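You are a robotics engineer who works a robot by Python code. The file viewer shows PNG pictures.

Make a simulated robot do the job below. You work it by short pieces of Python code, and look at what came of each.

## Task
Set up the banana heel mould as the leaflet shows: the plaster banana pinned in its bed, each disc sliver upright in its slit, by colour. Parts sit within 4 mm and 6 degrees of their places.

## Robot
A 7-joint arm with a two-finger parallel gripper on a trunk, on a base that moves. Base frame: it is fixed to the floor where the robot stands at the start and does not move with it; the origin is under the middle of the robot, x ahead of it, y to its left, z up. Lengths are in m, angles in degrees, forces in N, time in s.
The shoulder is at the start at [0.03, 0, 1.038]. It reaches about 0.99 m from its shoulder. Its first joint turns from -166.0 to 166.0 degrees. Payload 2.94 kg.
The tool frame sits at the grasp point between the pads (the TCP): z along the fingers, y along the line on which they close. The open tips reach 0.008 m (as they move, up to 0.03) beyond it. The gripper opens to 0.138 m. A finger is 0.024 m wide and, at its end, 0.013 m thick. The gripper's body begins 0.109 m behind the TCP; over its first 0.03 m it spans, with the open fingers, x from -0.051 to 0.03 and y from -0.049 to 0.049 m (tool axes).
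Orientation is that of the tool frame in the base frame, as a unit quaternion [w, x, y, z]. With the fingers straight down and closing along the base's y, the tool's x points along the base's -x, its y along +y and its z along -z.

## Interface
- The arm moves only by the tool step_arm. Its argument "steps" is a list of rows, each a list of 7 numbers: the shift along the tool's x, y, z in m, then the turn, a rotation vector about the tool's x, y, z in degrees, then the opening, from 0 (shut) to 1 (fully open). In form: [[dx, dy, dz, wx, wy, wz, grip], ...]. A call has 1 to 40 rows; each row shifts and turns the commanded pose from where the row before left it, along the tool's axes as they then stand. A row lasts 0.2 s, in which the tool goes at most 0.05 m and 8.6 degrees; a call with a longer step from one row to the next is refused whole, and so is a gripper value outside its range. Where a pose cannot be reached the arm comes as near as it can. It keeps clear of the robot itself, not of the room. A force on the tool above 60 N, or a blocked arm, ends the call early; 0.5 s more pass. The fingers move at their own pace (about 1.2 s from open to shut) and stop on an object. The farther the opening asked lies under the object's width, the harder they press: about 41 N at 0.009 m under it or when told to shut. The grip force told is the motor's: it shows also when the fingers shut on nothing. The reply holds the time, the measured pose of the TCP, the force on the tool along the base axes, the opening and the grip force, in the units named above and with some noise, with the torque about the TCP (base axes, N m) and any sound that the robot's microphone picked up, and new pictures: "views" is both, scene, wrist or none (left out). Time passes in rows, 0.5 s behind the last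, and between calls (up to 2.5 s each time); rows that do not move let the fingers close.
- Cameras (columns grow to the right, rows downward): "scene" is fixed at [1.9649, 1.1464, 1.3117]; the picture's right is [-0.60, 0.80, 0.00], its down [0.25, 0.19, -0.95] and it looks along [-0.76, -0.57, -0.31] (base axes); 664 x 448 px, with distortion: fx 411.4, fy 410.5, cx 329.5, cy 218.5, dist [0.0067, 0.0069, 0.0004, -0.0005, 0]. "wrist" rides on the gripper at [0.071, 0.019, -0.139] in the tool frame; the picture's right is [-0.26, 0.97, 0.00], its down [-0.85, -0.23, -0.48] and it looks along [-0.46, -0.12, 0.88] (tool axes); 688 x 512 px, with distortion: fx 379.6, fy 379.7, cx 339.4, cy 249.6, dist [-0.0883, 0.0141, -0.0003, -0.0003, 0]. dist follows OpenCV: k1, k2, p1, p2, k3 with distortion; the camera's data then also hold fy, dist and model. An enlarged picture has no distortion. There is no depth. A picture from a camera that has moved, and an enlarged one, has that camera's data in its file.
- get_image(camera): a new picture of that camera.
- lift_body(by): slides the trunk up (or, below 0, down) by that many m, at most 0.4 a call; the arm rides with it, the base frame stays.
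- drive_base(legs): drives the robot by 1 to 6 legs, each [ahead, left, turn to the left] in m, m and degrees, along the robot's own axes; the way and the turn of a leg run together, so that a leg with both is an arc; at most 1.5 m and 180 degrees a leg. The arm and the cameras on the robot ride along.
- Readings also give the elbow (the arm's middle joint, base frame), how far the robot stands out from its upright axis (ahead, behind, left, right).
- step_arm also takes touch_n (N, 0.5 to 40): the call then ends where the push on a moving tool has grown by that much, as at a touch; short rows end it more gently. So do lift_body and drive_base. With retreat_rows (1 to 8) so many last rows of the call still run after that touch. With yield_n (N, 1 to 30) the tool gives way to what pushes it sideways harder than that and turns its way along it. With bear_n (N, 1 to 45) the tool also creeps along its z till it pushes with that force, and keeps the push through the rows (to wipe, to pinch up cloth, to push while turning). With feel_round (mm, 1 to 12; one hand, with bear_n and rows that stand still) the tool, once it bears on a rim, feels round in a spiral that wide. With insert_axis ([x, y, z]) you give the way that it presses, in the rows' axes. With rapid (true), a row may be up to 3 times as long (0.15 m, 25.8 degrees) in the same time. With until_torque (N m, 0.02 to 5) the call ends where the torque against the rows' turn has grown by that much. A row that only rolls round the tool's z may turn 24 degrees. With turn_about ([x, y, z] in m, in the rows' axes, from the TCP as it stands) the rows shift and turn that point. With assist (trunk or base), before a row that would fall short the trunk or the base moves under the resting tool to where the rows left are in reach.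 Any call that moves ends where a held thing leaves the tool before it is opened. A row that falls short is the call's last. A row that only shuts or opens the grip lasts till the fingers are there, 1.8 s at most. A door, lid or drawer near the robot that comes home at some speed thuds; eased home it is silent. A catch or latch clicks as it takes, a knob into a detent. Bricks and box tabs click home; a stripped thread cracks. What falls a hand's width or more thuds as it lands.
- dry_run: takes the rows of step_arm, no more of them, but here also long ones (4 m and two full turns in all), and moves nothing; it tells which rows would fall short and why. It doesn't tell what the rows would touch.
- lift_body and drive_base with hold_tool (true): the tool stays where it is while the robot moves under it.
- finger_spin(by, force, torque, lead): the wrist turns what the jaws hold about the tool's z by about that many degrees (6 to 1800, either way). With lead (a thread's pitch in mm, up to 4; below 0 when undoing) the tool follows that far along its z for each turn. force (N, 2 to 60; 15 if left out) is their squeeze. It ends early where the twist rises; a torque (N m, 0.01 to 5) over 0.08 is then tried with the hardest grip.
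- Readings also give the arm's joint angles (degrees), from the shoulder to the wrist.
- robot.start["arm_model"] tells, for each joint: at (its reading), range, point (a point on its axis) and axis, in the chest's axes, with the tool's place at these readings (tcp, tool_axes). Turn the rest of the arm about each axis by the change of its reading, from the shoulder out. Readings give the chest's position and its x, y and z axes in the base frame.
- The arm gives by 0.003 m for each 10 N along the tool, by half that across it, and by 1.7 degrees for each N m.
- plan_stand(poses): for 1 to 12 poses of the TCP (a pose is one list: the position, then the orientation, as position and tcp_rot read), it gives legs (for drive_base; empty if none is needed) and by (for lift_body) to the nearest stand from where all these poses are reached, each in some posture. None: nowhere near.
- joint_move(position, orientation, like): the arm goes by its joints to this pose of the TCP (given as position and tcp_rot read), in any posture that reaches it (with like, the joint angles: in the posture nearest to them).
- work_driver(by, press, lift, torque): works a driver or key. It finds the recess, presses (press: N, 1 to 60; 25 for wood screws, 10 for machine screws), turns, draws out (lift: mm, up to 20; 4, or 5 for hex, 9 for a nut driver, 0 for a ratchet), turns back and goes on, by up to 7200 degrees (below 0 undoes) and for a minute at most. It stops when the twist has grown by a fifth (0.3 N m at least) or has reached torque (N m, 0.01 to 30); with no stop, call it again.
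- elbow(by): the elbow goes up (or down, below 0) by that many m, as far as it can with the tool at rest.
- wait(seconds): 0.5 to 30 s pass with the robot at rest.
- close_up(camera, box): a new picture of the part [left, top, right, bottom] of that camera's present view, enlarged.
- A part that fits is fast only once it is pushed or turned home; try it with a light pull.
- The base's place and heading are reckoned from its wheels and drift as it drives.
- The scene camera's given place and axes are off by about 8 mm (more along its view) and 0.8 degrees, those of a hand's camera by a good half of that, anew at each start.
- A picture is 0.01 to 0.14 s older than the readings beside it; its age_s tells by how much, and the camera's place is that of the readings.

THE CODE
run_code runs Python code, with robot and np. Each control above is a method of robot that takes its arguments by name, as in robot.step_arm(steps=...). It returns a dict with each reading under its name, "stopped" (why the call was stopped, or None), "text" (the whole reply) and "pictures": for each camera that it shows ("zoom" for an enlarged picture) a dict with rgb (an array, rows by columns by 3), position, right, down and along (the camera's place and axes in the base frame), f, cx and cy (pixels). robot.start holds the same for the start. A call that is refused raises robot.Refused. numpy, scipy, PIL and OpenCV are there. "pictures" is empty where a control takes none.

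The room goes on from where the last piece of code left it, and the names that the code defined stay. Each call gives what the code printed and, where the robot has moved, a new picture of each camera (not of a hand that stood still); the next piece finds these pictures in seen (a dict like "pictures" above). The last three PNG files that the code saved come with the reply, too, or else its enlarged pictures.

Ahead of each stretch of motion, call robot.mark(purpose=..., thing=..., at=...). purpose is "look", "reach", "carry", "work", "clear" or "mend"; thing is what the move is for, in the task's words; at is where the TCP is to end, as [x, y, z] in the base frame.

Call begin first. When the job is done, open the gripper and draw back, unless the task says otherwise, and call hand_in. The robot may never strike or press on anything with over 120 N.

Request:
begin()

```text
The code runs in /workdir/runs/start0.
time_s: 0.0
position: [0.2563, -0.2327, 0.9974]
tcp_rot: [0.0, 0.0, 1.0, -0.001]
ft_force: [-0.2, 0.1, -0.3]
ft_torque: [-0.02, -0.01, 0.03]
width: 0.138
grip_force: 0.0
joint angles: [3.9, -7.6, -38.8, 123.1, -5.4, 63.0, -40.0]
elbow: [0.01, -0.021, 1.3959]
trunk travel left (down, up): [-0.258, 0.196]
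robot x, y, heading: [0.0001, 0.0017, 0.1]
stands out: [0.307, 0.283, 0.283, 0.326]
chest position: [-0.0001, 0.0002, 1.0373]
chest axes: [[1.0, 0.0, 0.0], [0.0, 1.0, 0.0], [0.0, 0.0, 1.0]]
at 0 s; pictures: scene, wrist
```

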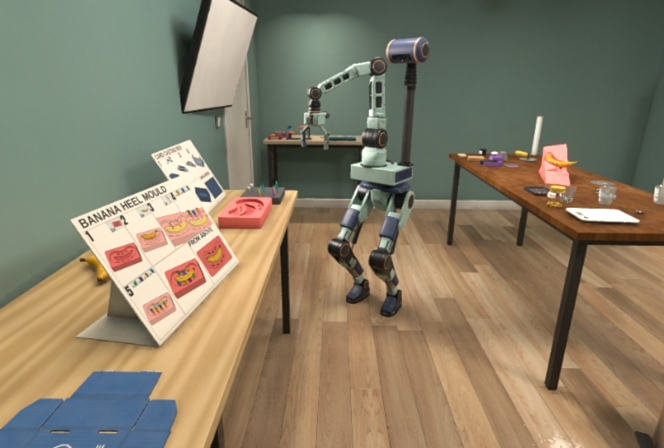

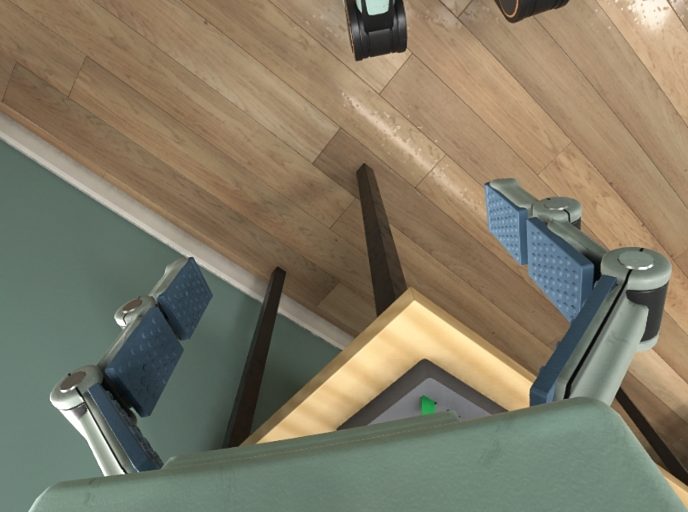

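```python
print(robot.start.keys())
print(robot.start['arm_model'])
from PIL import Image
def save(p,name):
    Image.fromarray(p['rgb']).save(name)
r=robot.close_up(camera='scene',box=[60,170,250,350]); p=r['pictures']['zoom']; print({k:v for k,v in p.items() if k!='rgb'},p['rgb'].shape); save(p,'a.png')
r=robot.close_up(camera='scene',box=[205,170,305,240]); p=r['pictures']['zoom']; save(p,'b.png')
r=robot.close_up(camera='scene',box=[140,130,240,220]); p=r['pictures']['zoom']; save(p,'c.png')
```

```text
dict_keys(['stopped', 'text', 'time_s', 'position', 'tcp_rot', 'ft_force', 'ft_torque', 'width', 'grip_force', 'joint angles', 'elbow', 'trunk travel left (down, up)', 'robot x, y, heading', 'stands out', 'chest position', 'chest axes', 'pictures', 'arm_model'])
{'at': [3.89, -7.62, -38.79, 123.08, -5.35, 62.97, -39.99], 'range': [[-164.0, 164.0], [-84.0, 118.0], [-147.0, 147.0], [2.0, 147.0], [-164.0, 164.0], [-115.0, 115.0], [-172.0, 172.0]], 'point': [[0.03, 0.0, -0.14], [0.03, 0.0, 0.0], [0.0157, 0.001, 0.107], [0.0073, -0.0199, 0.3604], [0.0935, -0.0965, 0.3398], [0.256, -0.2327, 0.2317], [0.256, -0.2327, 0.1617]], 'axis': [[0.0, 0.0, -1.0], [0.0678, 0.9977, 0.0], [-0.1322, 0.009, 0.9912], [0.6724, 0.7355, 0.083], [0.6825, -0.5726, -0.4544], [0.6427, 0.7661, -0.0001], [0.0, -0.0001, -1.0]], 'slides': [False, False, False, False, False, False, False], 'tcp': [0.256, -0.2327, -0.0403], 'tool_axes': [[-1.0, 0.0, 0.0], [0.0, 1.0, -0.0001], [0.0, -0.0001, -1.0]]}
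{'position': array([1.9649, 1.1464, 1.3117]), 'right': array([-0.5953,  0.8035,  0.    ]), 'down': array([ 0.252 ,  0.1867, -0.9496]), 'along': array([-0.763 , -0.5652, -0.3136]), 'f': 1020.6, 'cx': 762.9, 'cy': 120.4, 'age_s': 0.043} (447, 664, 3)
at 0 s; pictures: a.png, b.png, c.png
```

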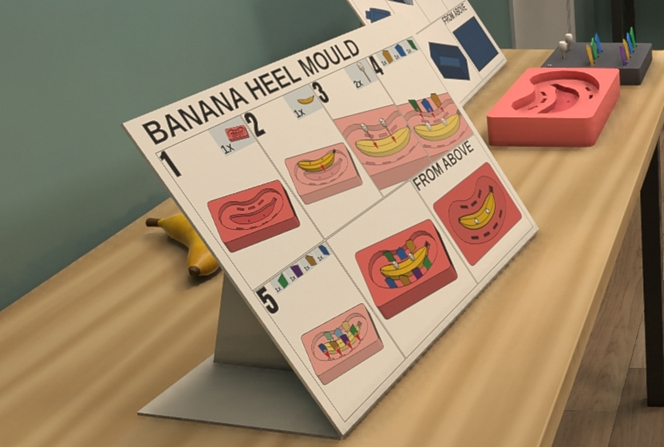

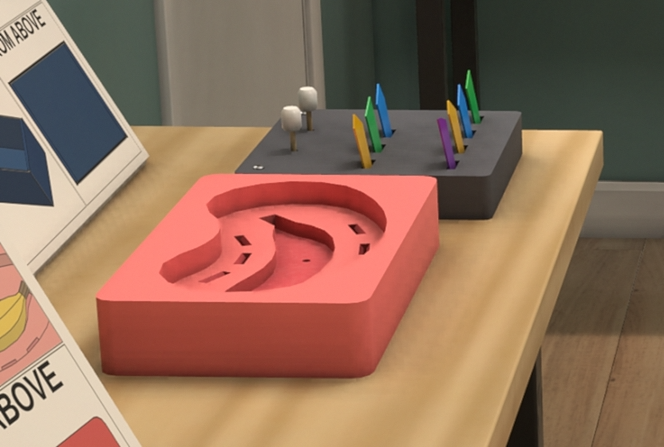

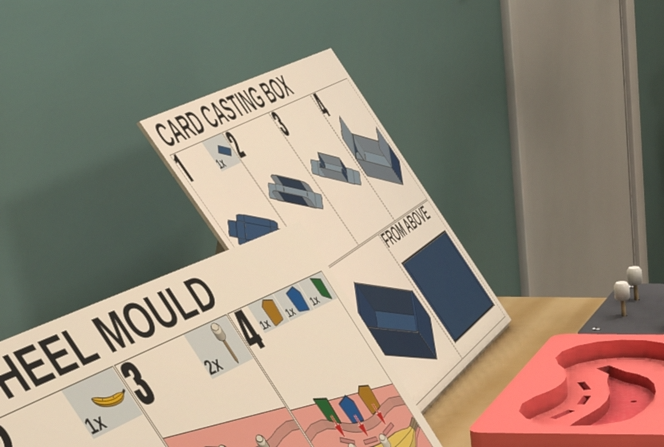

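```python
def zoom(cam,box,name=None):
    r=robot.close_up(camera=cam,box=list(box)); p=r['pictures']['zoom']
    if name: save(p,name)
    return p
z1=zoom('scene',[130,180,230,250],'a.png')
z2=zoom('scene',[150,230,250,300],'b.png')
z3=zoom('scene',[105,262,205,332],'c.png')
```

```text
at 0 s; pictures: a.png, b.png, c.png
```

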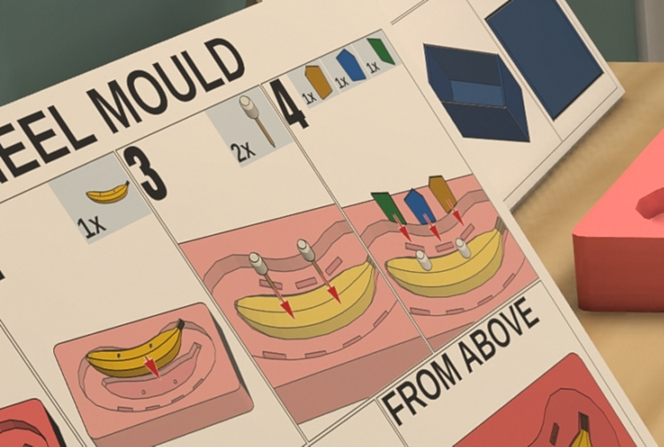

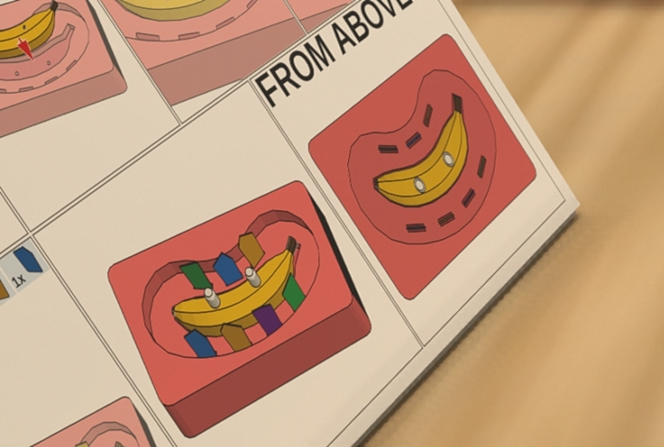

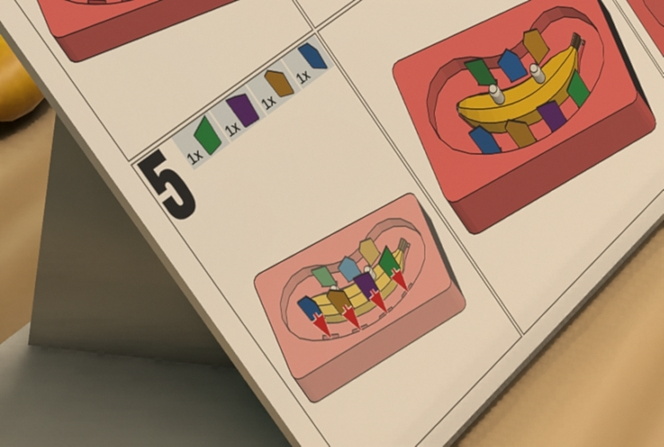

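```python
z1=zoom('scene',[55,230,155,300],'a.png')
z2=zoom('scene',[500,125,610,200],'b.png')
z3=zoom('scene',[440,100,664,250],'c.png')
```

```text
at 0 s; pictures: a.png, b.png, c.png
```

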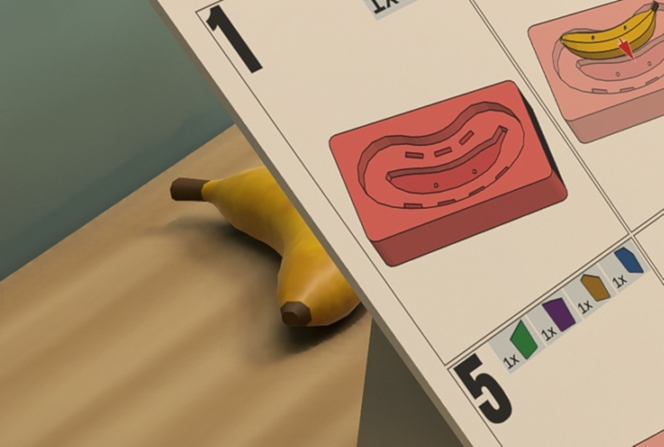

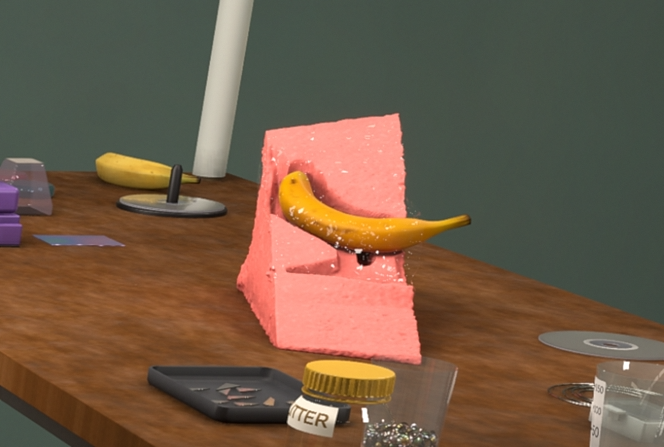

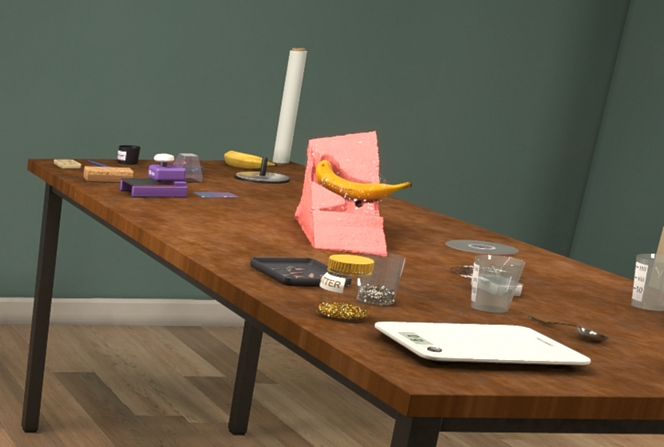

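```python
z1=zoom('scene',[495,135,555,175],'a.png')
z2=zoom('scene',[260,100,370,175],'b.png')
z3=zoom('scene',[440,120,560,200],'c.png')
```

```text
at 0 s; pictures: a.png, b.png, c.png
```

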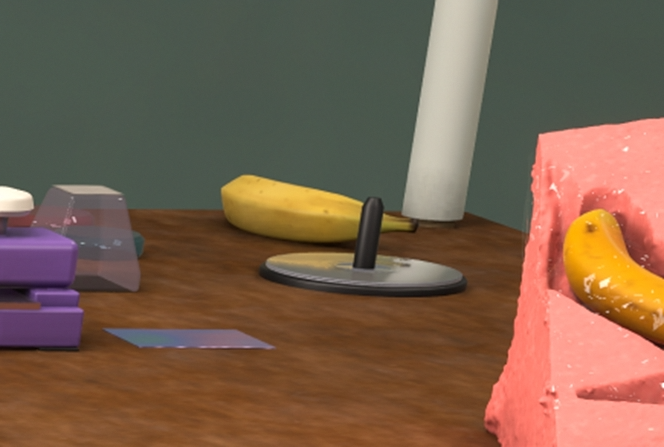

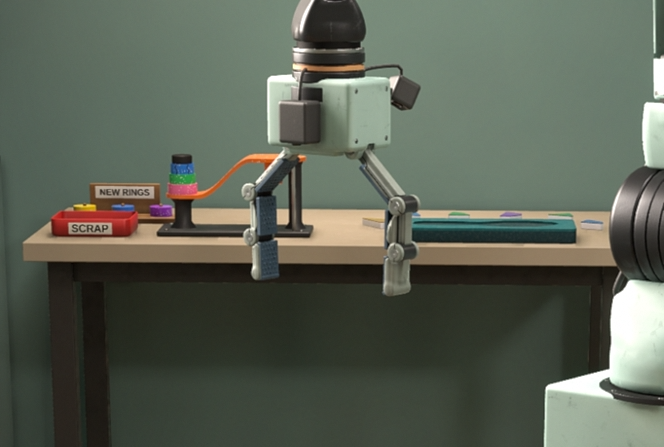

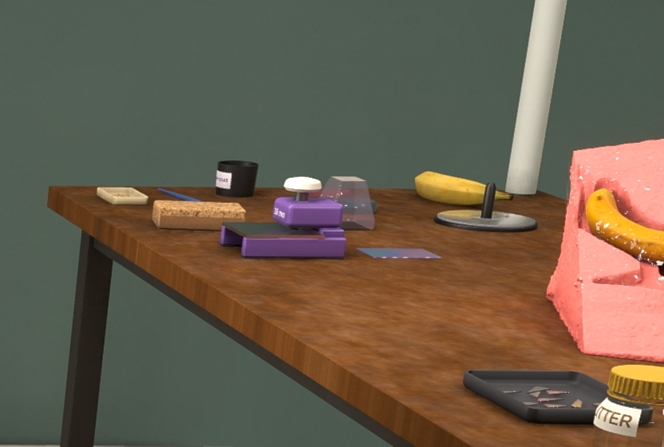

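```python
import cv2
from scipy.spatial.transform import Rotation as R
np.set_printoptions(precision=4,suppress=True,linewidth=150)
S0=robot.start['pictures']['scene']; W0=robot.start['pictures']['wrist']
print({k:v for k,v in S0.items() if k!='rgb'}); print({k:v for k,v in W0.items() if k!='rgb'})
def KD(p):
    f=p['f']; fy=p.get('fy',f)
    K=np.array([[f,0,p['cx']],[0,fy,p['cy']],[0,0,1.]]); D=np.array(p.get('dist',[0,0,0,0,0]),float)
    return K,D
def ray(p,uv):
    K,D=KD(p)
    xy=cv2.undistortPoints(np.array([[uv]],float),K,D)[0,0]
    d=np.array(p['right'])*xy[0]+np.array(p['down'])*xy[1]+np.array(p['along'])
    return np.array(p['position'],float),d/np.linalg.norm(d)
def onz(p,uv,z):
    o,d=ray(p,uv); return o+d*(z-o[2])/d[2]
def tri(lst):
    A=np.zeros((3,3));b=np.zeros(3);rs=[ray(p,uv) for p,uv in lst]
    for o,d in rs:
        M=np.eye(3)-np.outer(d,d);A+=M;b+=M@o
    X=np.linalg.solve(A,b)
    return X,[float(np.linalg.norm(np.cross(X-o,d))) for o,d in rs]
def proj(p,X):
    K,D=KD(p); X=np.atleast_2d(np.array(X,float))
    Rc=np.array([p['right'],p['down'],p['along']]); Y=(X-np.array(p['position']))@Rc.T
    return cv2.projectPoints(Y,np.zeros(3),np.zeros(3),K,D)[0][:,0]
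print(tri([(S0,(297.5,190.5)),(W0,(412,289))]))
print('leg foot',onz(S0,(286,333),0),onz(W0,(364,167),0))
zt=0.75
for n,uv in dict(corner=(297.5,190.5),edge=(213,440),edge2=(260,290),mould_fl=(220,228),mould_fr=(262,228),leaf_l=(160,346),leaf_r=(239,262),ban=(100,276),back=(0,312),back2=(70,262),leaf2_r=(227,195),tray=(279,204)).items():
    print(n,onz(S0,uv,zt))
```

```text
{'position': array([1.9649, 1.1464, 1.3117]), 'right': array([-0.5953,  0.8035,  0.    ]), 'down': array([ 0.252 ,  0.1867, -0.9496]), 'along': array([-0.763 , -0.5652, -0.3136]), 'f': 411.4, 'cx': 329.5, 'cy': 218.5, 'fy': 410.5, 'dist': array([ 0.0067,  0.0069,  0.0004, -0.0005,  0.    ]), 'model': 'radial', 'age_s': 0.043}
{'position': array([ 0.1833, -0.2137,  1.1365]), 'right': array([0.2613, 0.9653, 0.0003]), 'down': array([ 0.8494, -0.2301,  0.475 ]), 'along': array([ 0.4586, -0.1239, -0.88  ]), 'f': 379.6, 'cx': 339.4, 'cy': 249.6, 'fy': 379.7, 'dist': array([-0.0883,  0.0141, -0.0003, -0.0003,  0.    ]), 'model': 'radial', 'age_s': 0.036}
(array([ 0.4295, -0.1963,  0.7915]), [0.0023681775065057835, 0.0023681775065057297])
leg foot [ 0.5358 -0.2103  0.    ] [ 0.5183 -0.2261  0.    ]
corner [ 0.3082 -0.2993  0.75  ]
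edge [1.6513 0.675  0.75  ]
edge2 [1.2392 0.3625 0.75  ]
mould_fl [ 0.9623 -0.1502  0.75  ]
mould_fr [ 0.8609 -0.0131  0.75  ]
leaf_l [1.5577 0.3723 0.75  ]
leaf_r [1.1437 0.1671 0.75  ]
ban [ 1.4648 -0.0949  0.75  ]
back [ 1.7162 -0.089   0.75  ]
back2 [ 1.4722 -0.2794  0.75  ]
leaf2_r [ 0.6016 -0.5347  0.75  ]
tray [ 0.5633 -0.1982  0.75  ]
at 0 s; pictures: none, as the robot has not moved
```

```python
zt=0.79
for n,uv in dict(corner=(297.5,190.5),edge=(213,440),edge2=(260,290),mould_fl=(220,228),mould_fr=(262,228),leaf_l=(160,346),leaf_r=(239,262),ban=(100,276),back=(0,312),back2=(70,262),leaf2_r=(227,195),tray=(279,204),tray2=(283.5,194),mould_br=(271,209)).items():
    print(n,onz(S0,uv,zt))
for n,uv in dict(c=(412,289),e1=(530,375),e2=(250,438),tr=(425,360),e3=(688,495)).items(): print(n,onz(W0,uv,zt))
z1=zoom('wrist',[330,330,520,460],'a.png')
z2=zoom('scene',[235,172,295,212],'b.png')
z3=zoom('scene',[215,190,275,230],'c.png')
```

```text
corner [ 0.4262 -0.1963  0.79  ]
edge [1.6737 0.7086 0.79  ]
edge2 [1.2909 0.4183 0.79  ]
mould_fl [ 1.0337 -0.0579  0.79  ]
mould_fr [0.9395 0.0695 0.79  ]
leaf_l [1.5867 0.4274 0.79  ]
leaf_r [1.2022 0.2368 0.79  ]
ban [ 1.5005 -0.0065  0.79  ]
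back [ 1.7339 -0.0011  0.79  ]
back2 [ 1.5073 -0.1778  0.79  ]
leaf2_r [ 0.6987 -0.415   0.79  ]
tray [ 0.6631 -0.1024  0.79  ]
tray2 [ 0.5202 -0.2063  0.79  ]
mould_br [ 0.7409 -0.0768  0.79  ]
c [ 0.4325 -0.198   0.79  ]
e1 [ 0.6103 -0.0695  0.79  ]
e2 [ 0.6334 -0.4716  0.79  ]
tr [ 0.543  -0.2002  0.79  ]
e3 [1.0496 0.2392 0.79  ]
at 0 s; pictures: a.png, b.png, c.png
```

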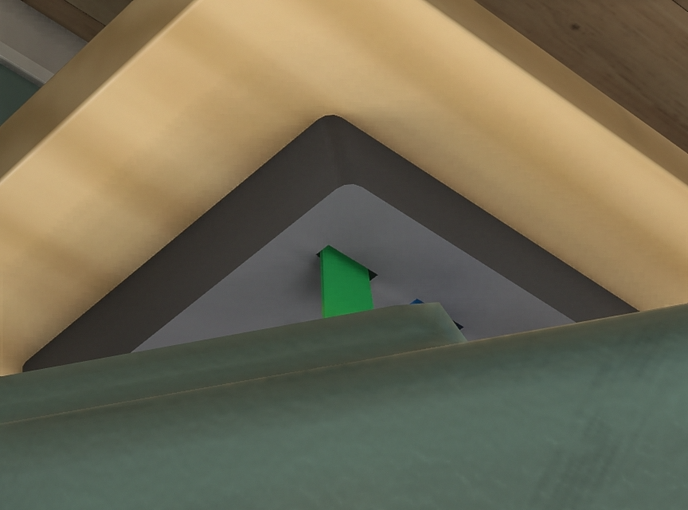

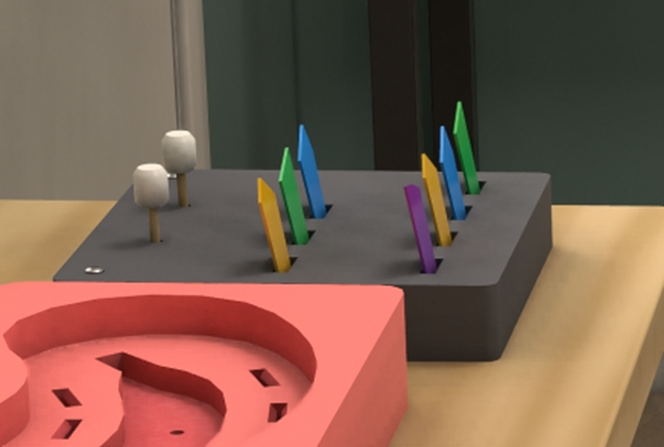

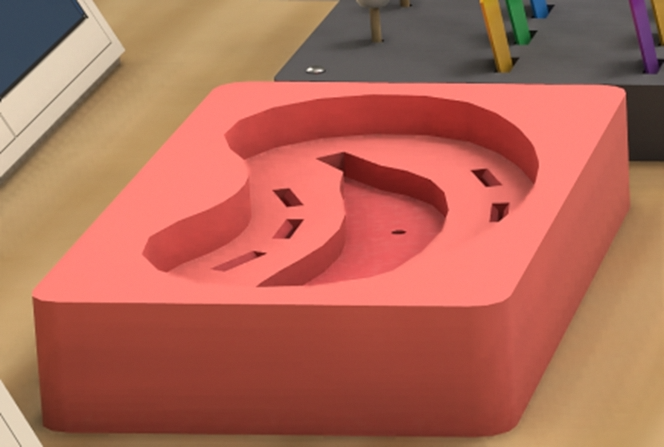

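```python
for n,uv in dict(l1=(552,388),l2=(450,244),l3=(520,245)).items(): print(n,onz(S0,uv,0))
for n,uv in dict(c1=(574,233),c2=(449,153)).items(): print(n,onz(S0,uv,0.78))
C0=np.array([0.43,-0.197]); ang=np.radians(36); U=np.array([np.cos(ang),np.sin(ang)]); N=np.array([np.sin(ang),-np.cos(ang)])
def T(a,b,z): return np.r_[C0+a*U+b*N,z]
def toT(X): X=np.array(X); return np.array([(X[:2]-C0)@U,(X[:2]-C0)@N,X[2]])
print(toT(onz(S0,(574,233),0.78)),toT(onz(S0,(449,153),0.78)))
def Rdown(yaw):  # yaw 0: as at the start (camera on the -x side)
    return R.from_euler('z',yaw,degrees=True)*R.from_matrix(np.diag([-1.,1,-1]))
def q(Rr): x=Rr.as_quat(); return [float(x[3]),float(x[0]),float(x[1]),float(x[2])]
def Rq(w): return R.from_quat([w[1],w[2],w[3],w[0]])
poses=[list(T(a,b,z))+q(Rdown(-54)) for a,b,z in [(0.1,0.2,0.86),(0.46,0.16,0.86),(0.75,0.25,0.83),(0.5,0.1,1.05)]]
print(robot.plan_stand(poses=poses)['text'])
print(T(0.44,-0.39,0))
```

```text
l1 [0.1383 1.0428 0.    ]
l2 [-1.2804  0.0255  0.    ]
l3 [-1.6129  0.5109  0.    ]
c1 [0.2681 1.0204 0.78  ]
c2 [-1.2367 -0.0398  0.78  ]
[ 0.5846 -1.08    0.78  ] [-1.256  -1.1069  0.78  ]
legs: [[0.6, 0.225, 0.0]]
by: 0.0
[0.5567 0.3771 0.    ]
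at 0 s; pictures: scene, wrist
```

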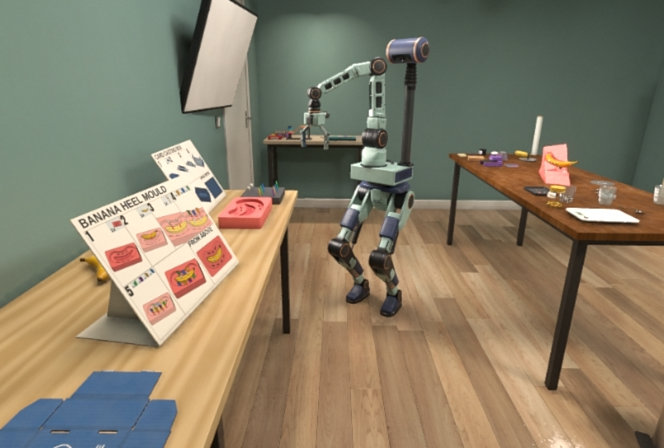

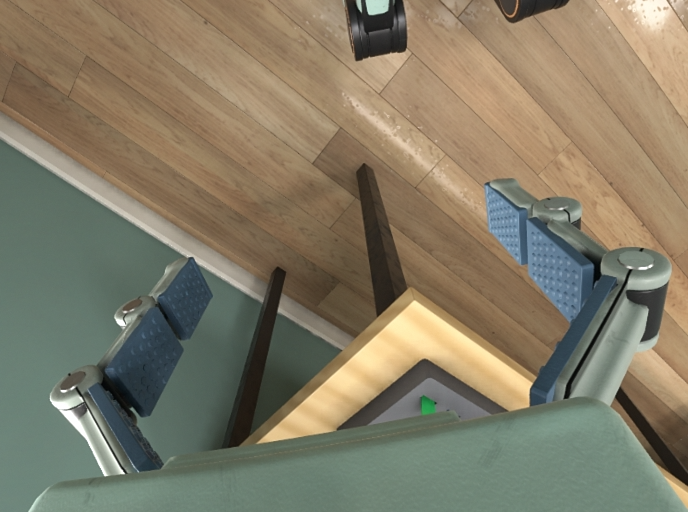

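```python
tgt=T(0.44,-0.40,0)[:2]; th=np.radians(-54)
c,s=np.cos(-th/2),np.sin(-th/2); leg=np.array([[c,-s],[s,c]])@tgt/(np.sin(th/2)/(th/2))
endtcp=np.r_[tgt,0]+R.from_euler('z',th).apply([0.2563,-0.2327,0.9974])
robot.mark(purpose='reach',thing='plaster banana',at=[float(x) for x in endtcp])
r=robot.drive_base(legs=[[float(leg[0]),float(leg[1]),-54]])
print(leg,r['text'])
```

```text
[0.3279 0.6159] time_s: 5.7
position: [0.5121, 0.042, 0.9976]
tcp_rot: [-0.001, 0.458, 0.889, -0.001]
ft_force: [0.4, -0.1, -1.1]
ft_torque: [0.03, 0.04, -0.01]
width: 0.138
grip_force: 0.0
joint angles: [3.9, -7.6, -38.8, 123.1, -5.4, 63.0, -40.0]
elbow: [0.5402, 0.3681, 1.3974]
trunk travel left (down, up): [-0.258, 0.196]
robot x, y, heading: [0.5542, 0.3853, -54.6]
stands out: [0.307, 0.283, 0.283, 0.325]
chest position: [0.5525, 0.3872, 1.0369]
chest axes: [[0.5801, -0.8145, -0.0003], [0.8145, 0.5801, -0.0005], [0.0006, 0.0, 1.0]]
cut short: leg 1
at 6 s; pictures: scene, wrist
```

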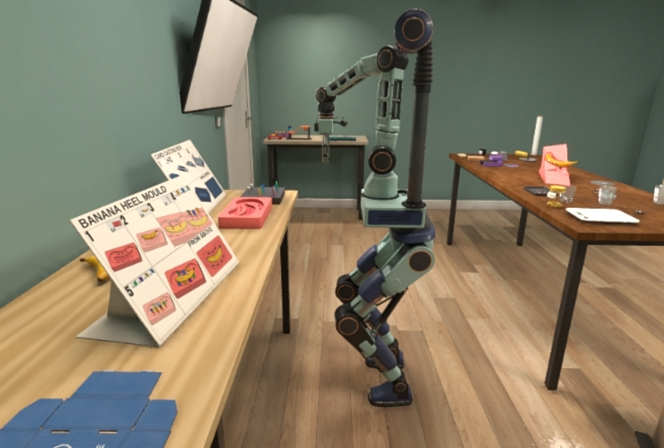

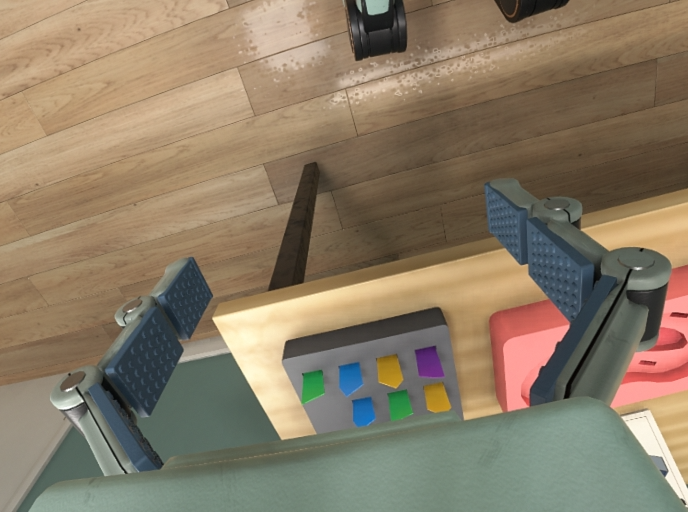

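```python
print(r['stopped'], r.keys())
LOG={}
last=r
def keep(name,p):
    p=dict(p); p['tcp']=np.array(last['position']); p['rot']=np.array(last['tcp_rot']); p['width']=last['width']; LOG[name]=p; return p
W1=keep('W1',seen['wrist'])
z=keep('W1tray',zoom('wrist',[275,295,475,444],'a.png'))
z=keep('W1mould',zoom('wrist',[480,260,688,415],'b.png'))
print({k:v for k,v in W1.items() if k!='rgb'})
print({k:v for k,v in z.items() if k!='rgb'})
print(tri([(W0,(412,289)),(W1,(213,318))]))
z3=zoom('scene',[290,100,380,170],'c.png')
```

```text
None dict_keys(['stopped', 'text', 'time_s', 'position', 'tcp_rot', 'ft_force', 'ft_torque', 'width', 'grip_force', 'joint angles', 'elbow', 'trunk travel left (down, up)', 'robot x, y, heading', 'stands out', 'chest position', 'chest axes', 'cut short', 'pictures'])
{'position': array([0.4861, 0.1111, 1.1362]), 'right': array([ 0.9377,  0.3475, -0.0012]), 'down': array([ 0.3059, -0.8237,  0.4776]), 'along': array([ 0.1649, -0.4482, -0.8786]), 'f': 379.6, 'cx': 339.4, 'cy': 249.6, 'fy': 379.7, 'dist': array([-0.0883,  0.0141, -0.0003, -0.0003,  0.    ]), 'model': 'radial', 'age_s': 0.036, 'tcp': array([0.5121, 0.042 , 0.9976]), 'rot': array([-0.001,  0.458,  0.889, -0.001]), 'width': 0.138}
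{'position': array([0.4861, 0.1111, 1.1362]), 'right': array([ 0.9377,  0.3475, -0.0012]), 'down': array([ 0.3059, -0.8237,  0.4776]), 'along': array([ 0.1649, -0.4482, -0.8786]), 'f': 1086.3, 'cx': -407.6, 'cy': -20.2, 'age_s': 0.036, 'tcp': array([0.5121, 0.042 , 0.9976]), 'rot': array([-0.001,  0.458,  0.889, -0.001]), 'width': 0.138}
(array([ 0.4407, -0.2008,  0.7858]), [0.005141036052175049, 0.005141036052175062])
at 6 s; pictures: a.png, b.png, c.png
```

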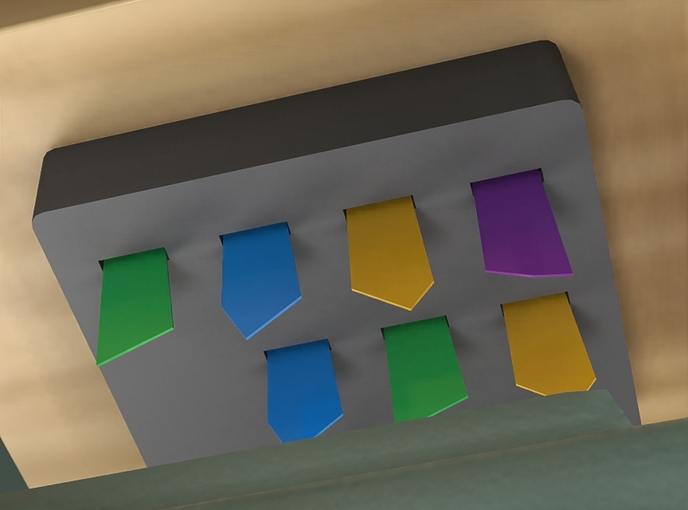

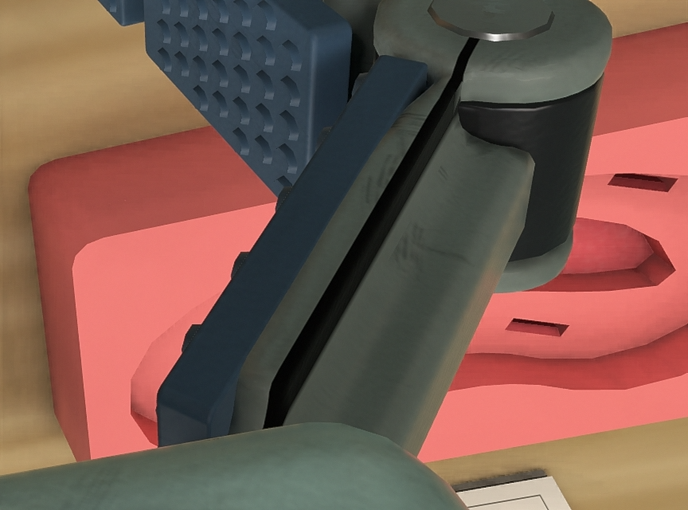

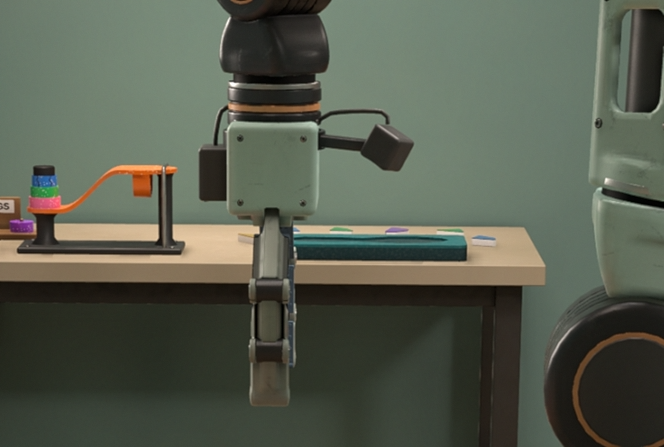

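```python
from scipy.spatial.transform import Slerp
G=1.0
def cur(): return np.array(last['position'],float),Rq(last['tcp_rot'])
def rows_from(poses,grips,p0=None,R0=None):
    if p0 is None: p0,R0=cur()
    rows=[]
    for (p,Rr),g in zip(poses,grips):
        d=R0.inv().apply(p-p0); w=(R0.inv()*Rr).as_rotvec(degrees=True)
        rows.append([float(x) for x in np.r_[d,w,np.clip(g,0,1)]]); p0,R0=p,Rr
    return rows
def curve(pts,rad=0.04):
    pts=[np.array(p,float) for p in pts]; out=[pts[0]]
    for i in range(1,len(pts)-1):
        a,b,c=pts[i-1],pts[i],pts[i+1]
        la,lc=np.linalg.norm(b-a),np.linalg.norm(c-b)
        ra=min(rad,la*0.5); rc=min(rad*1.5,lc*0.5)
        s=b+(a-b)/la*ra; e=b+(c-b)/lc*rc
        for t in np.linspace(0,1,15): out.append((1-t)**2*s+2*t*(1-t)*b+t*t*e)
    out.append(pts[-1]); return np.array(out)
def plan(pts,Rt=None,g=None,v=0.04,w=7.0,rad=0.04,rspan=(0,1),gspan=(0,0.8),nmin=2):
    p0,R0=cur()
    if Rt is None: Rt=R0
    if g is None: g=G
    c=curve([p0]+list(pts),rad); s=np.r_[0,np.cumsum(np.linalg.norm(np.diff(c,axis=0),axis=1))]
    sl=Slerp([0,1],R.concatenate([R0,Rt]))
    for n in range(nmin,80):
        k=np.arange(n); sp=np.minimum(1,np.minimum((k+0.7)/2.5,(n-k-0.4)/3.0)); f=np.cumsum(sp)/sp.sum()
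        poses=[(np.array([np.interp(x*s[-1],s,c[:,j]) for j in range(3)]),sl(np.clip((x-rspan[0])/(rspan[1]-rspan[0]),0,1))) for x in f]
        grips=[g if x>=gspan[0] else G for x in f]
        rows=rows_from(poses,grips); A=np.array(rows)
        if np.linalg.norm(A[:,:3],axis=1).max()<=v and np.linalg.norm(A[:,3:6],axis=1).max()<=w: return rows
def yaw_of(Rr):
    x=Rr.apply([-1,0,0]); return np.degrees(np.arctan2(x[1],x[0]))
def show(r):
    Rr=Rq(r['tcp_rot'])
    print('t',r['time_s'],'T',toT(r['position']),'yaw %.2f'%yaw_of(Rr),'zax',Rr.apply([0,0,1]),'F',r['ft_force'],'M',r['ft_torque'],'w',r['width'],'gf',r['grip_force'],'stop',r['stopped'],'J',r['joint angles'])
    base={'stopped','text','time_s','position','tcp_rot','ft_force','ft_torque','width','grip_force','joint angles','elbow','trunk travel left (down, up)','robot x, y, heading','stands out','chest position','chest axes','pictures'}
    ex={k:v for k,v in r.items() if k not in base}
    if ex: print('   ',ex)
def run(rows,**kw):
    global last,G
    last=robot.step_arm(steps=rows,**kw); G=rows[-1][6]; show(last); return last
def mark(purpose,thing,at): robot.mark(purpose=purpose,thing=thing,at=[float(x) for x in at])
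tg=T(0.43,0.16,1.02)
rows=plan([tg],Rdown(36))
print(len(rows),robot.dry_run(steps=rows)['text'])
mark('reach','plaster banana',tg)
run(rows)
```

```text
16 every row is in reach
t 9.2 T [0.4295 0.1578 1.021 ] yaw 36.11 zax [-0.005   0.0026 -1.    ] F [0.2, 0.6, -0.5] M [-0.01, 0.04, -0.01] w 0.138 gf 0.0 stop None J [-9.4, 25.5, -14.4, 80.0, 6.2, 75.5, -95.8]
    {"joints allow a turn about the tool's z of": [300.0, -80.0]}
at 9 s; pictures: scene, wrist
```

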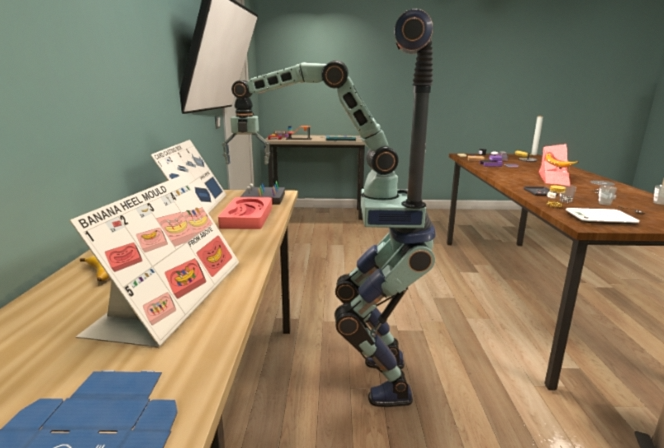

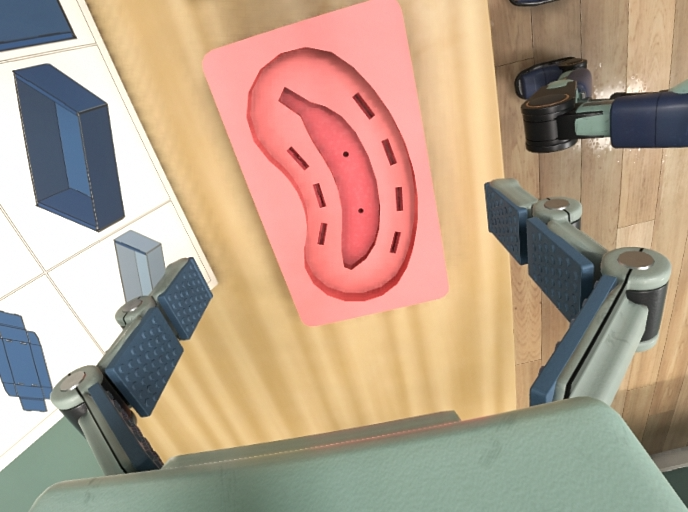

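```python
W2=keep('W2',seen['wrist'])
z=keep('W2m',zoom('wrist',[150,20,540,310],'a.png'))
keep('W2m1',zoom('wrist',[260,70,420,189]));keep('W2m2',zoom('wrist',[280,160,440,279]))
for n,uv in dict(stem=(283,93),tip=(348,267),h1=(346,154),h2=(361,210)).items(): print(n,toT(onz(W2,uv,0.825)))
for uv in [(300,425),(150,440),(500,400),(215,282),(60,0)]: print(uv,toT(onz(W2,uv,0.79)))
zb=zoom('scene',[70,240,130,290],'b.png')
for n,uv in dict(stem=(81,260),tip=(99,279)).items(): print(n,toT(onz(S0,uv,0.81)))
zc=zoom('scene',[505,143,540,166],'c.png')
for n,uv in dict(a=(514,153),b=(534,156)).items(): print(n,toT(onz(S0,uv,0.80)))
```

```text
stem [0.3775 0.192  0.825 ]
tip [0.5545 0.182  0.825 ]
h1 [0.4411 0.1545 0.825 ]
h2 [0.4967 0.1543 0.825 ]
(300, 425) [0.8257 0.3259 0.79  ]
(150, 440) [0.8061 0.5742 0.79  ]
(500, 400) [0.8545 0.0278 0.79  ]
(215, 282) [0.554  0.3418 0.79  ]
(60, 0) [0.2492 0.3602 0.79  ]
stem [0.9124 0.5633 0.81  ]
tip [1.0364 0.4428 0.81  ]
a [-1.1351 -1.5688  0.8   ]
b [-0.999  -1.6582  0.8   ]
at 9 s; pictures: a.png, b.png, c.png
```

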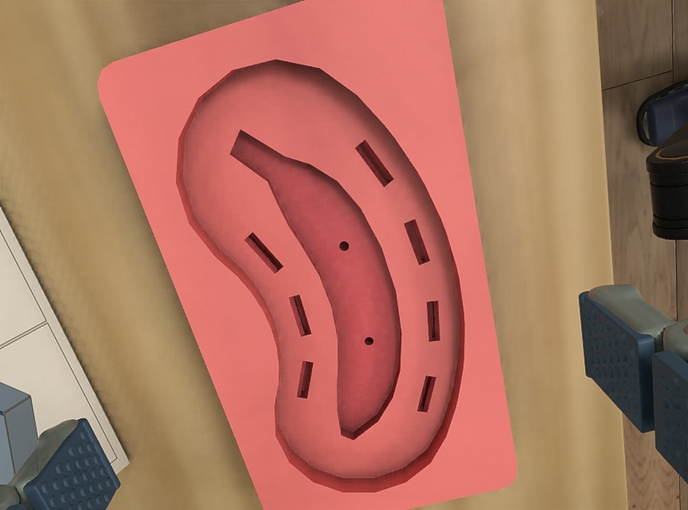

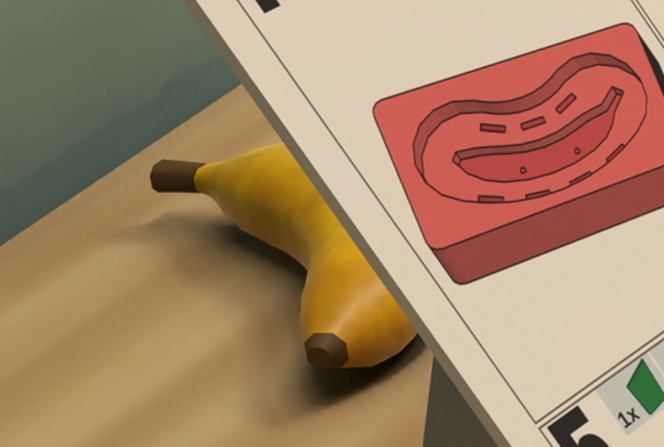

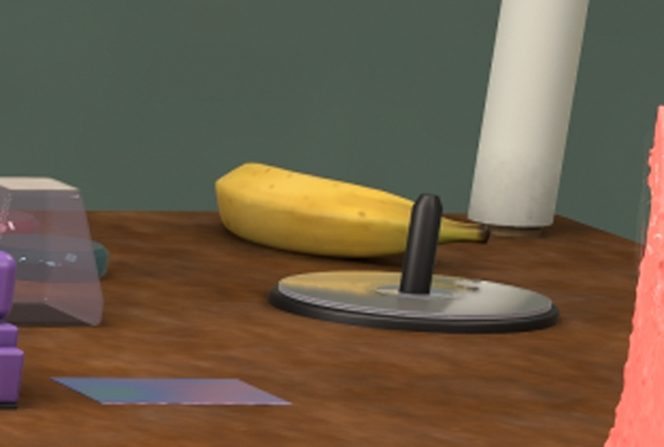

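```python
zl=zoom('scene',[40,165,320,355],'a.png')
print({k:v for k,v in zl.items() if k!='rgb'})
yawb=36+44
poses=[list(T(0.96,0.485,z))+q(Rdown(yawb)) for z in (0.83,0.95,1.1)]
print(robot.plan_stand(poses=poses)['text'])
print(last['text'])
```

```text
{'position': array([1.9649, 1.1464, 1.3117]), 'right': array([-0.5953,  0.8035,  0.    ]), 'down': array([ 0.252 ,  0.1867, -0.9496]), 'along': array([-0.763 , -0.5652, -0.3136]), 'f': 966.6, 'cx': 681.1, 'cy': 125.8, 'age_s': 0.052}
legs: [[0.225, 0.45, 0.0]]
by: 0.1
time_s: 9.2
position: [0.8702, -0.0722, 1.021]
tcp_rot: [-0.002, -0.31, 0.951, 0.002]
ft_force: [0.2, 0.6, -0.5]
ft_torque: [-0.01, 0.04, -0.01]
width: 0.138
grip_force: 0.0
joint angles: [-9.4, 25.5, -14.4, 80.0, 6.2, 75.5, -95.8]
elbow: [0.6937, 0.2218, 1.3473]
joints allow a turn about the tool's z of: [300.0, -80.0]
trunk travel left (down, up): [-0.258, 0.196]
robot x, y, heading: [0.5539, 0.3853, -54.6]
stands out: [0.652, 0.283, 0.283, 0.283]
chest position: [0.5524, 0.3864, 1.0383]
chest axes: [[0.5805, -0.8143, 0.0], [0.8143, 0.5805, 0.0001], [-0.0001, 0.0, 1.0]]
at 9 s; pictures: scene, wrist, a.png
```

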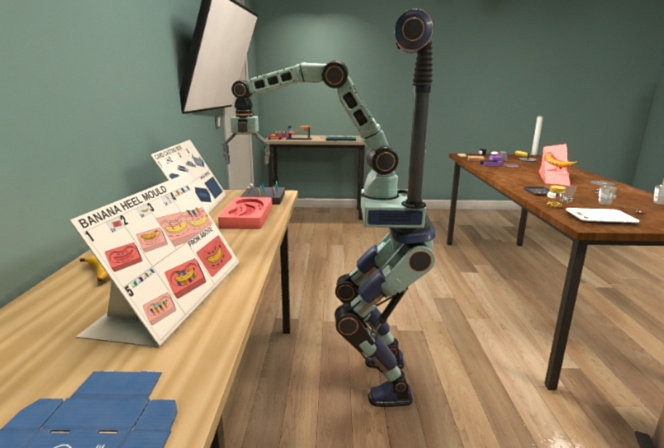

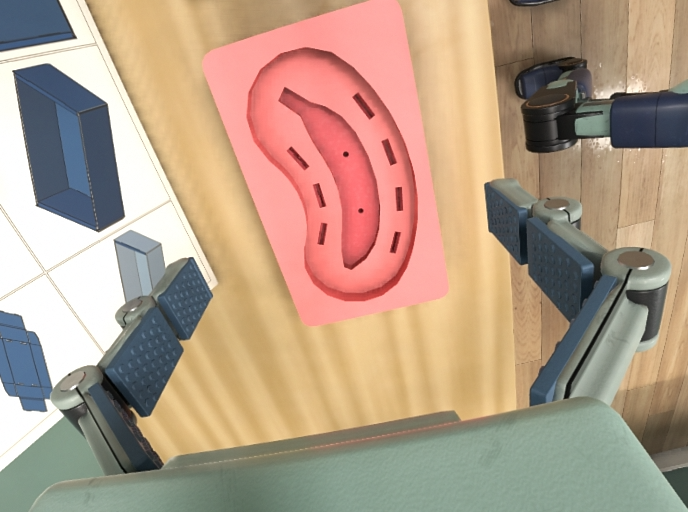

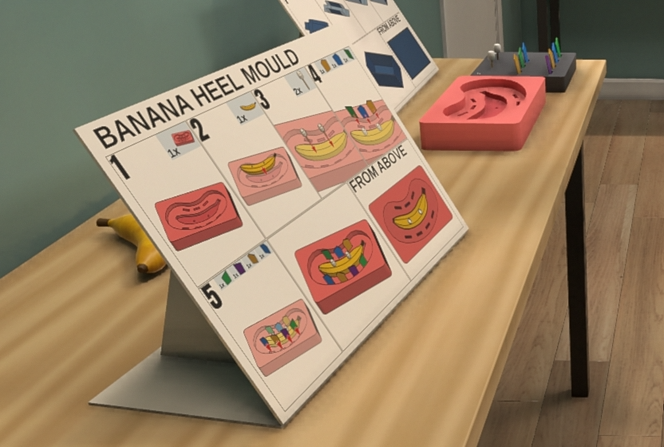

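```python
from scipy.optimize import least_squares
BL=onz(zl,(283,425),0.792);BR=onz(zl,(469,229),0.792)
e=(BR-BL)/np.linalg.norm(BR-BL)
o,d=ray(zl,(77,127)); TL=o+d*((BL-o)@e)/(d@e); TR=TL+BR-BL
print(toT(BL),toT(BR),toT(TL),toT(TR),proj(zl,TR),np.linalg.norm(BR-BL),np.linalg.norm(TL-BL), toT(onz(zl,(89,404),0.79)))
def rect(p,O,ex,ey,w,h):
    gx,gy=np.meshgrid(np.arange(w),np.arange(h)); P=O+gx[...,None]*ex+gy[...,None]*ey
    uv=proj(p,P.reshape(-1,3)).reshape(h,w,2).astype(np.float32)
    return cv2.remap(p['rgb'],uv[...,0],uv[...,1],cv2.INTER_CUBIC)
def panel(x0,y0,x1,y1,name,w=900):
    O=TL+x0*(TR-TL)+y0*(BL-TL); ex=(x1-x0)*(TR-TL); ey=(y1-y0)*(BL-TL)
    uv=proj(S0,[O,O+ex,O+ey,O+ex+ey]); bx=[int(uv[:,0].min()),int(uv[:,1].min()),int(uv[:,0].max()+1),int(uv[:,1].max()+1)]
    p=zoom('scene',bx); h=int(w*np.linalg.norm(ey)/np.linalg.norm(ex))
    Image.fromarray(rect(p,O,ex/w,ey/h,w,h)).save(name)
panel(0.7,0.1,1,0.58,'a.png',700); panel(0,0.53,0.36,1,'b.png',800); panel(0.33,0.53,1,1,'c.png',1200)
```

```text
[1.3055 0.1744 0.792 ] [0.8868 0.1007 0.792 ] [1.2798 0.3203 1.0609] [0.8611 0.2466 1.0609] [[340.6969  20.4355]] 0.4251260262430812 0.3069992009753412 [1.2727 0.3669 0.79  ]
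at 9 s; pictures: a.png, b.png, c.png
```

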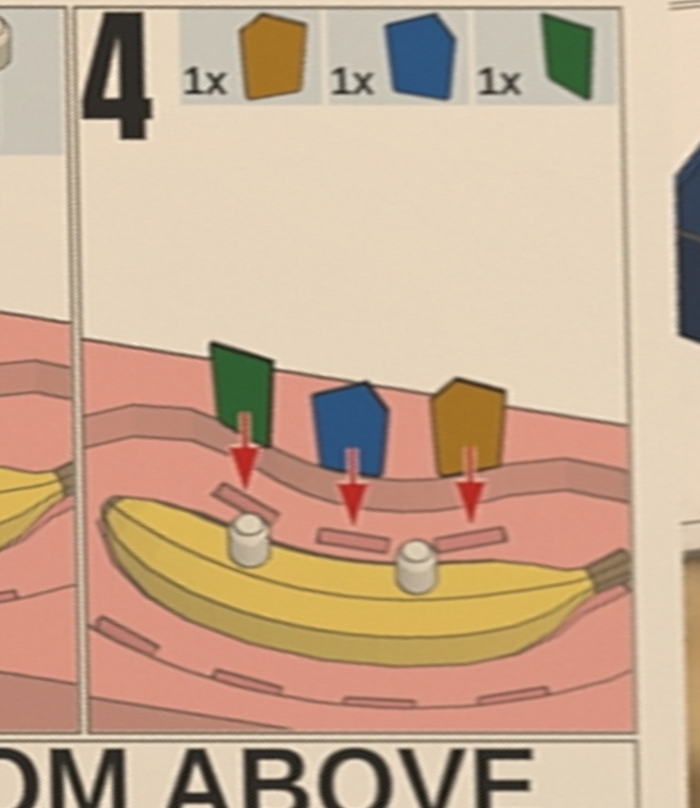

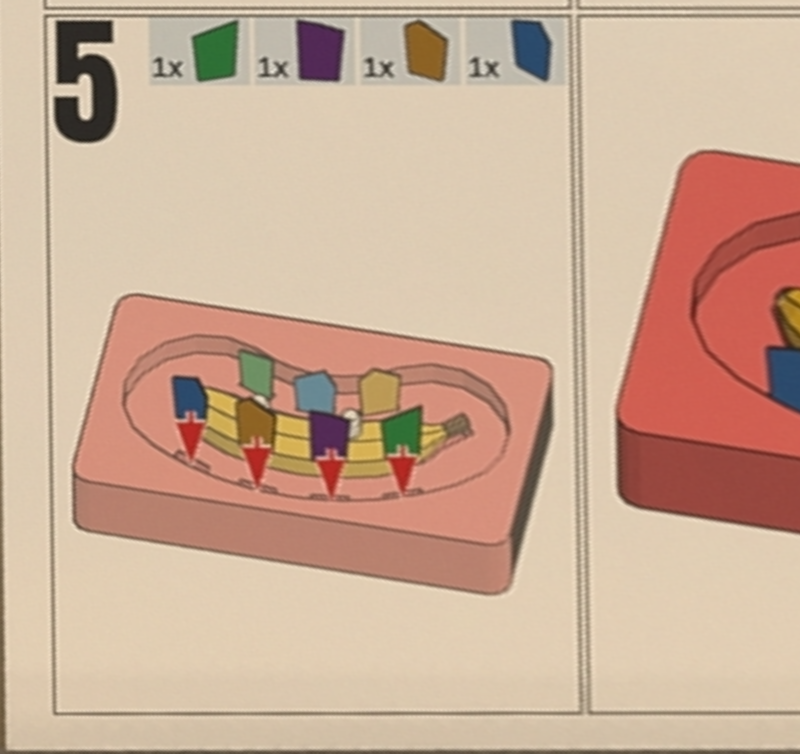

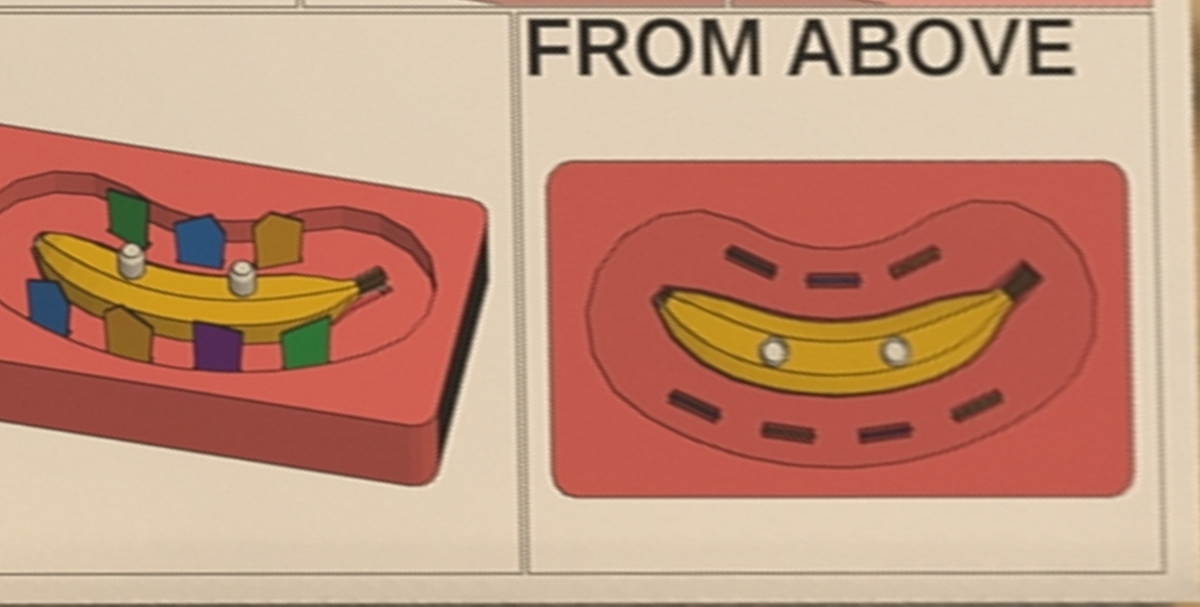

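```python
def drive_to(a,b,head=None,**kw):
    global last
    x,y,h=last['robot x, y, heading']; d=T(a,b,0)[:2]-[x,y]
    th=0 if head is None else np.radians(head-h)
    an=-np.radians(h)-th/2; c,s=np.cos(an),np.sin(an); leg=np.array([[c,-s],[s,c]])@d/np.sinc(th/2/np.pi)
    last=robot.drive_base(legs=[[float(leg[0]),float(leg[1]),float(np.degrees(th))]],**kw); show(last)
    x,y,h=last['robot x, y, heading']; print('base',toT([x,y,0]),h)
mark('reach','plaster banana',T(0.85,0.34,1.14))
last=robot.lift_body(by=0.12); show(last)
W3=keep('W3',robot.get_image(camera='wrist')['pictures']['wrist'])
keep('W3m',zoom('wrist',[170,10,470,233],'a.png'))
drive_to(0.86,-0.215)
```

```text
t 11.2 T [0.4312 0.1587 1.14  ] yaw 36.00 zax [-0.0031  0.0032 -1.    ] F [0.1, 0.0, -0.3] M [-0.01, -0.01, 0.02] w 0.138 gf 0.0 stop None J [-10.4, 25.5, -15.7, 80.4, 6.8, 75.2, -96.1]
t 15.5 T [0.849  0.3411 1.1393] yaw 36.00 zax [-0.0031  0.0032 -1.    ] F [0.7, -0.2, -1.2] M [0.0, 0.01, 0.0] w 0.138 gf 0.0 stop None J [-10.3, 25.5, -15.7, 80.2, 6.8, 75.4, -96.2]
base [ 0.8616 -0.217   0.    ] -54.6
at 16 s; pictures: scene, wrist, a.png
```

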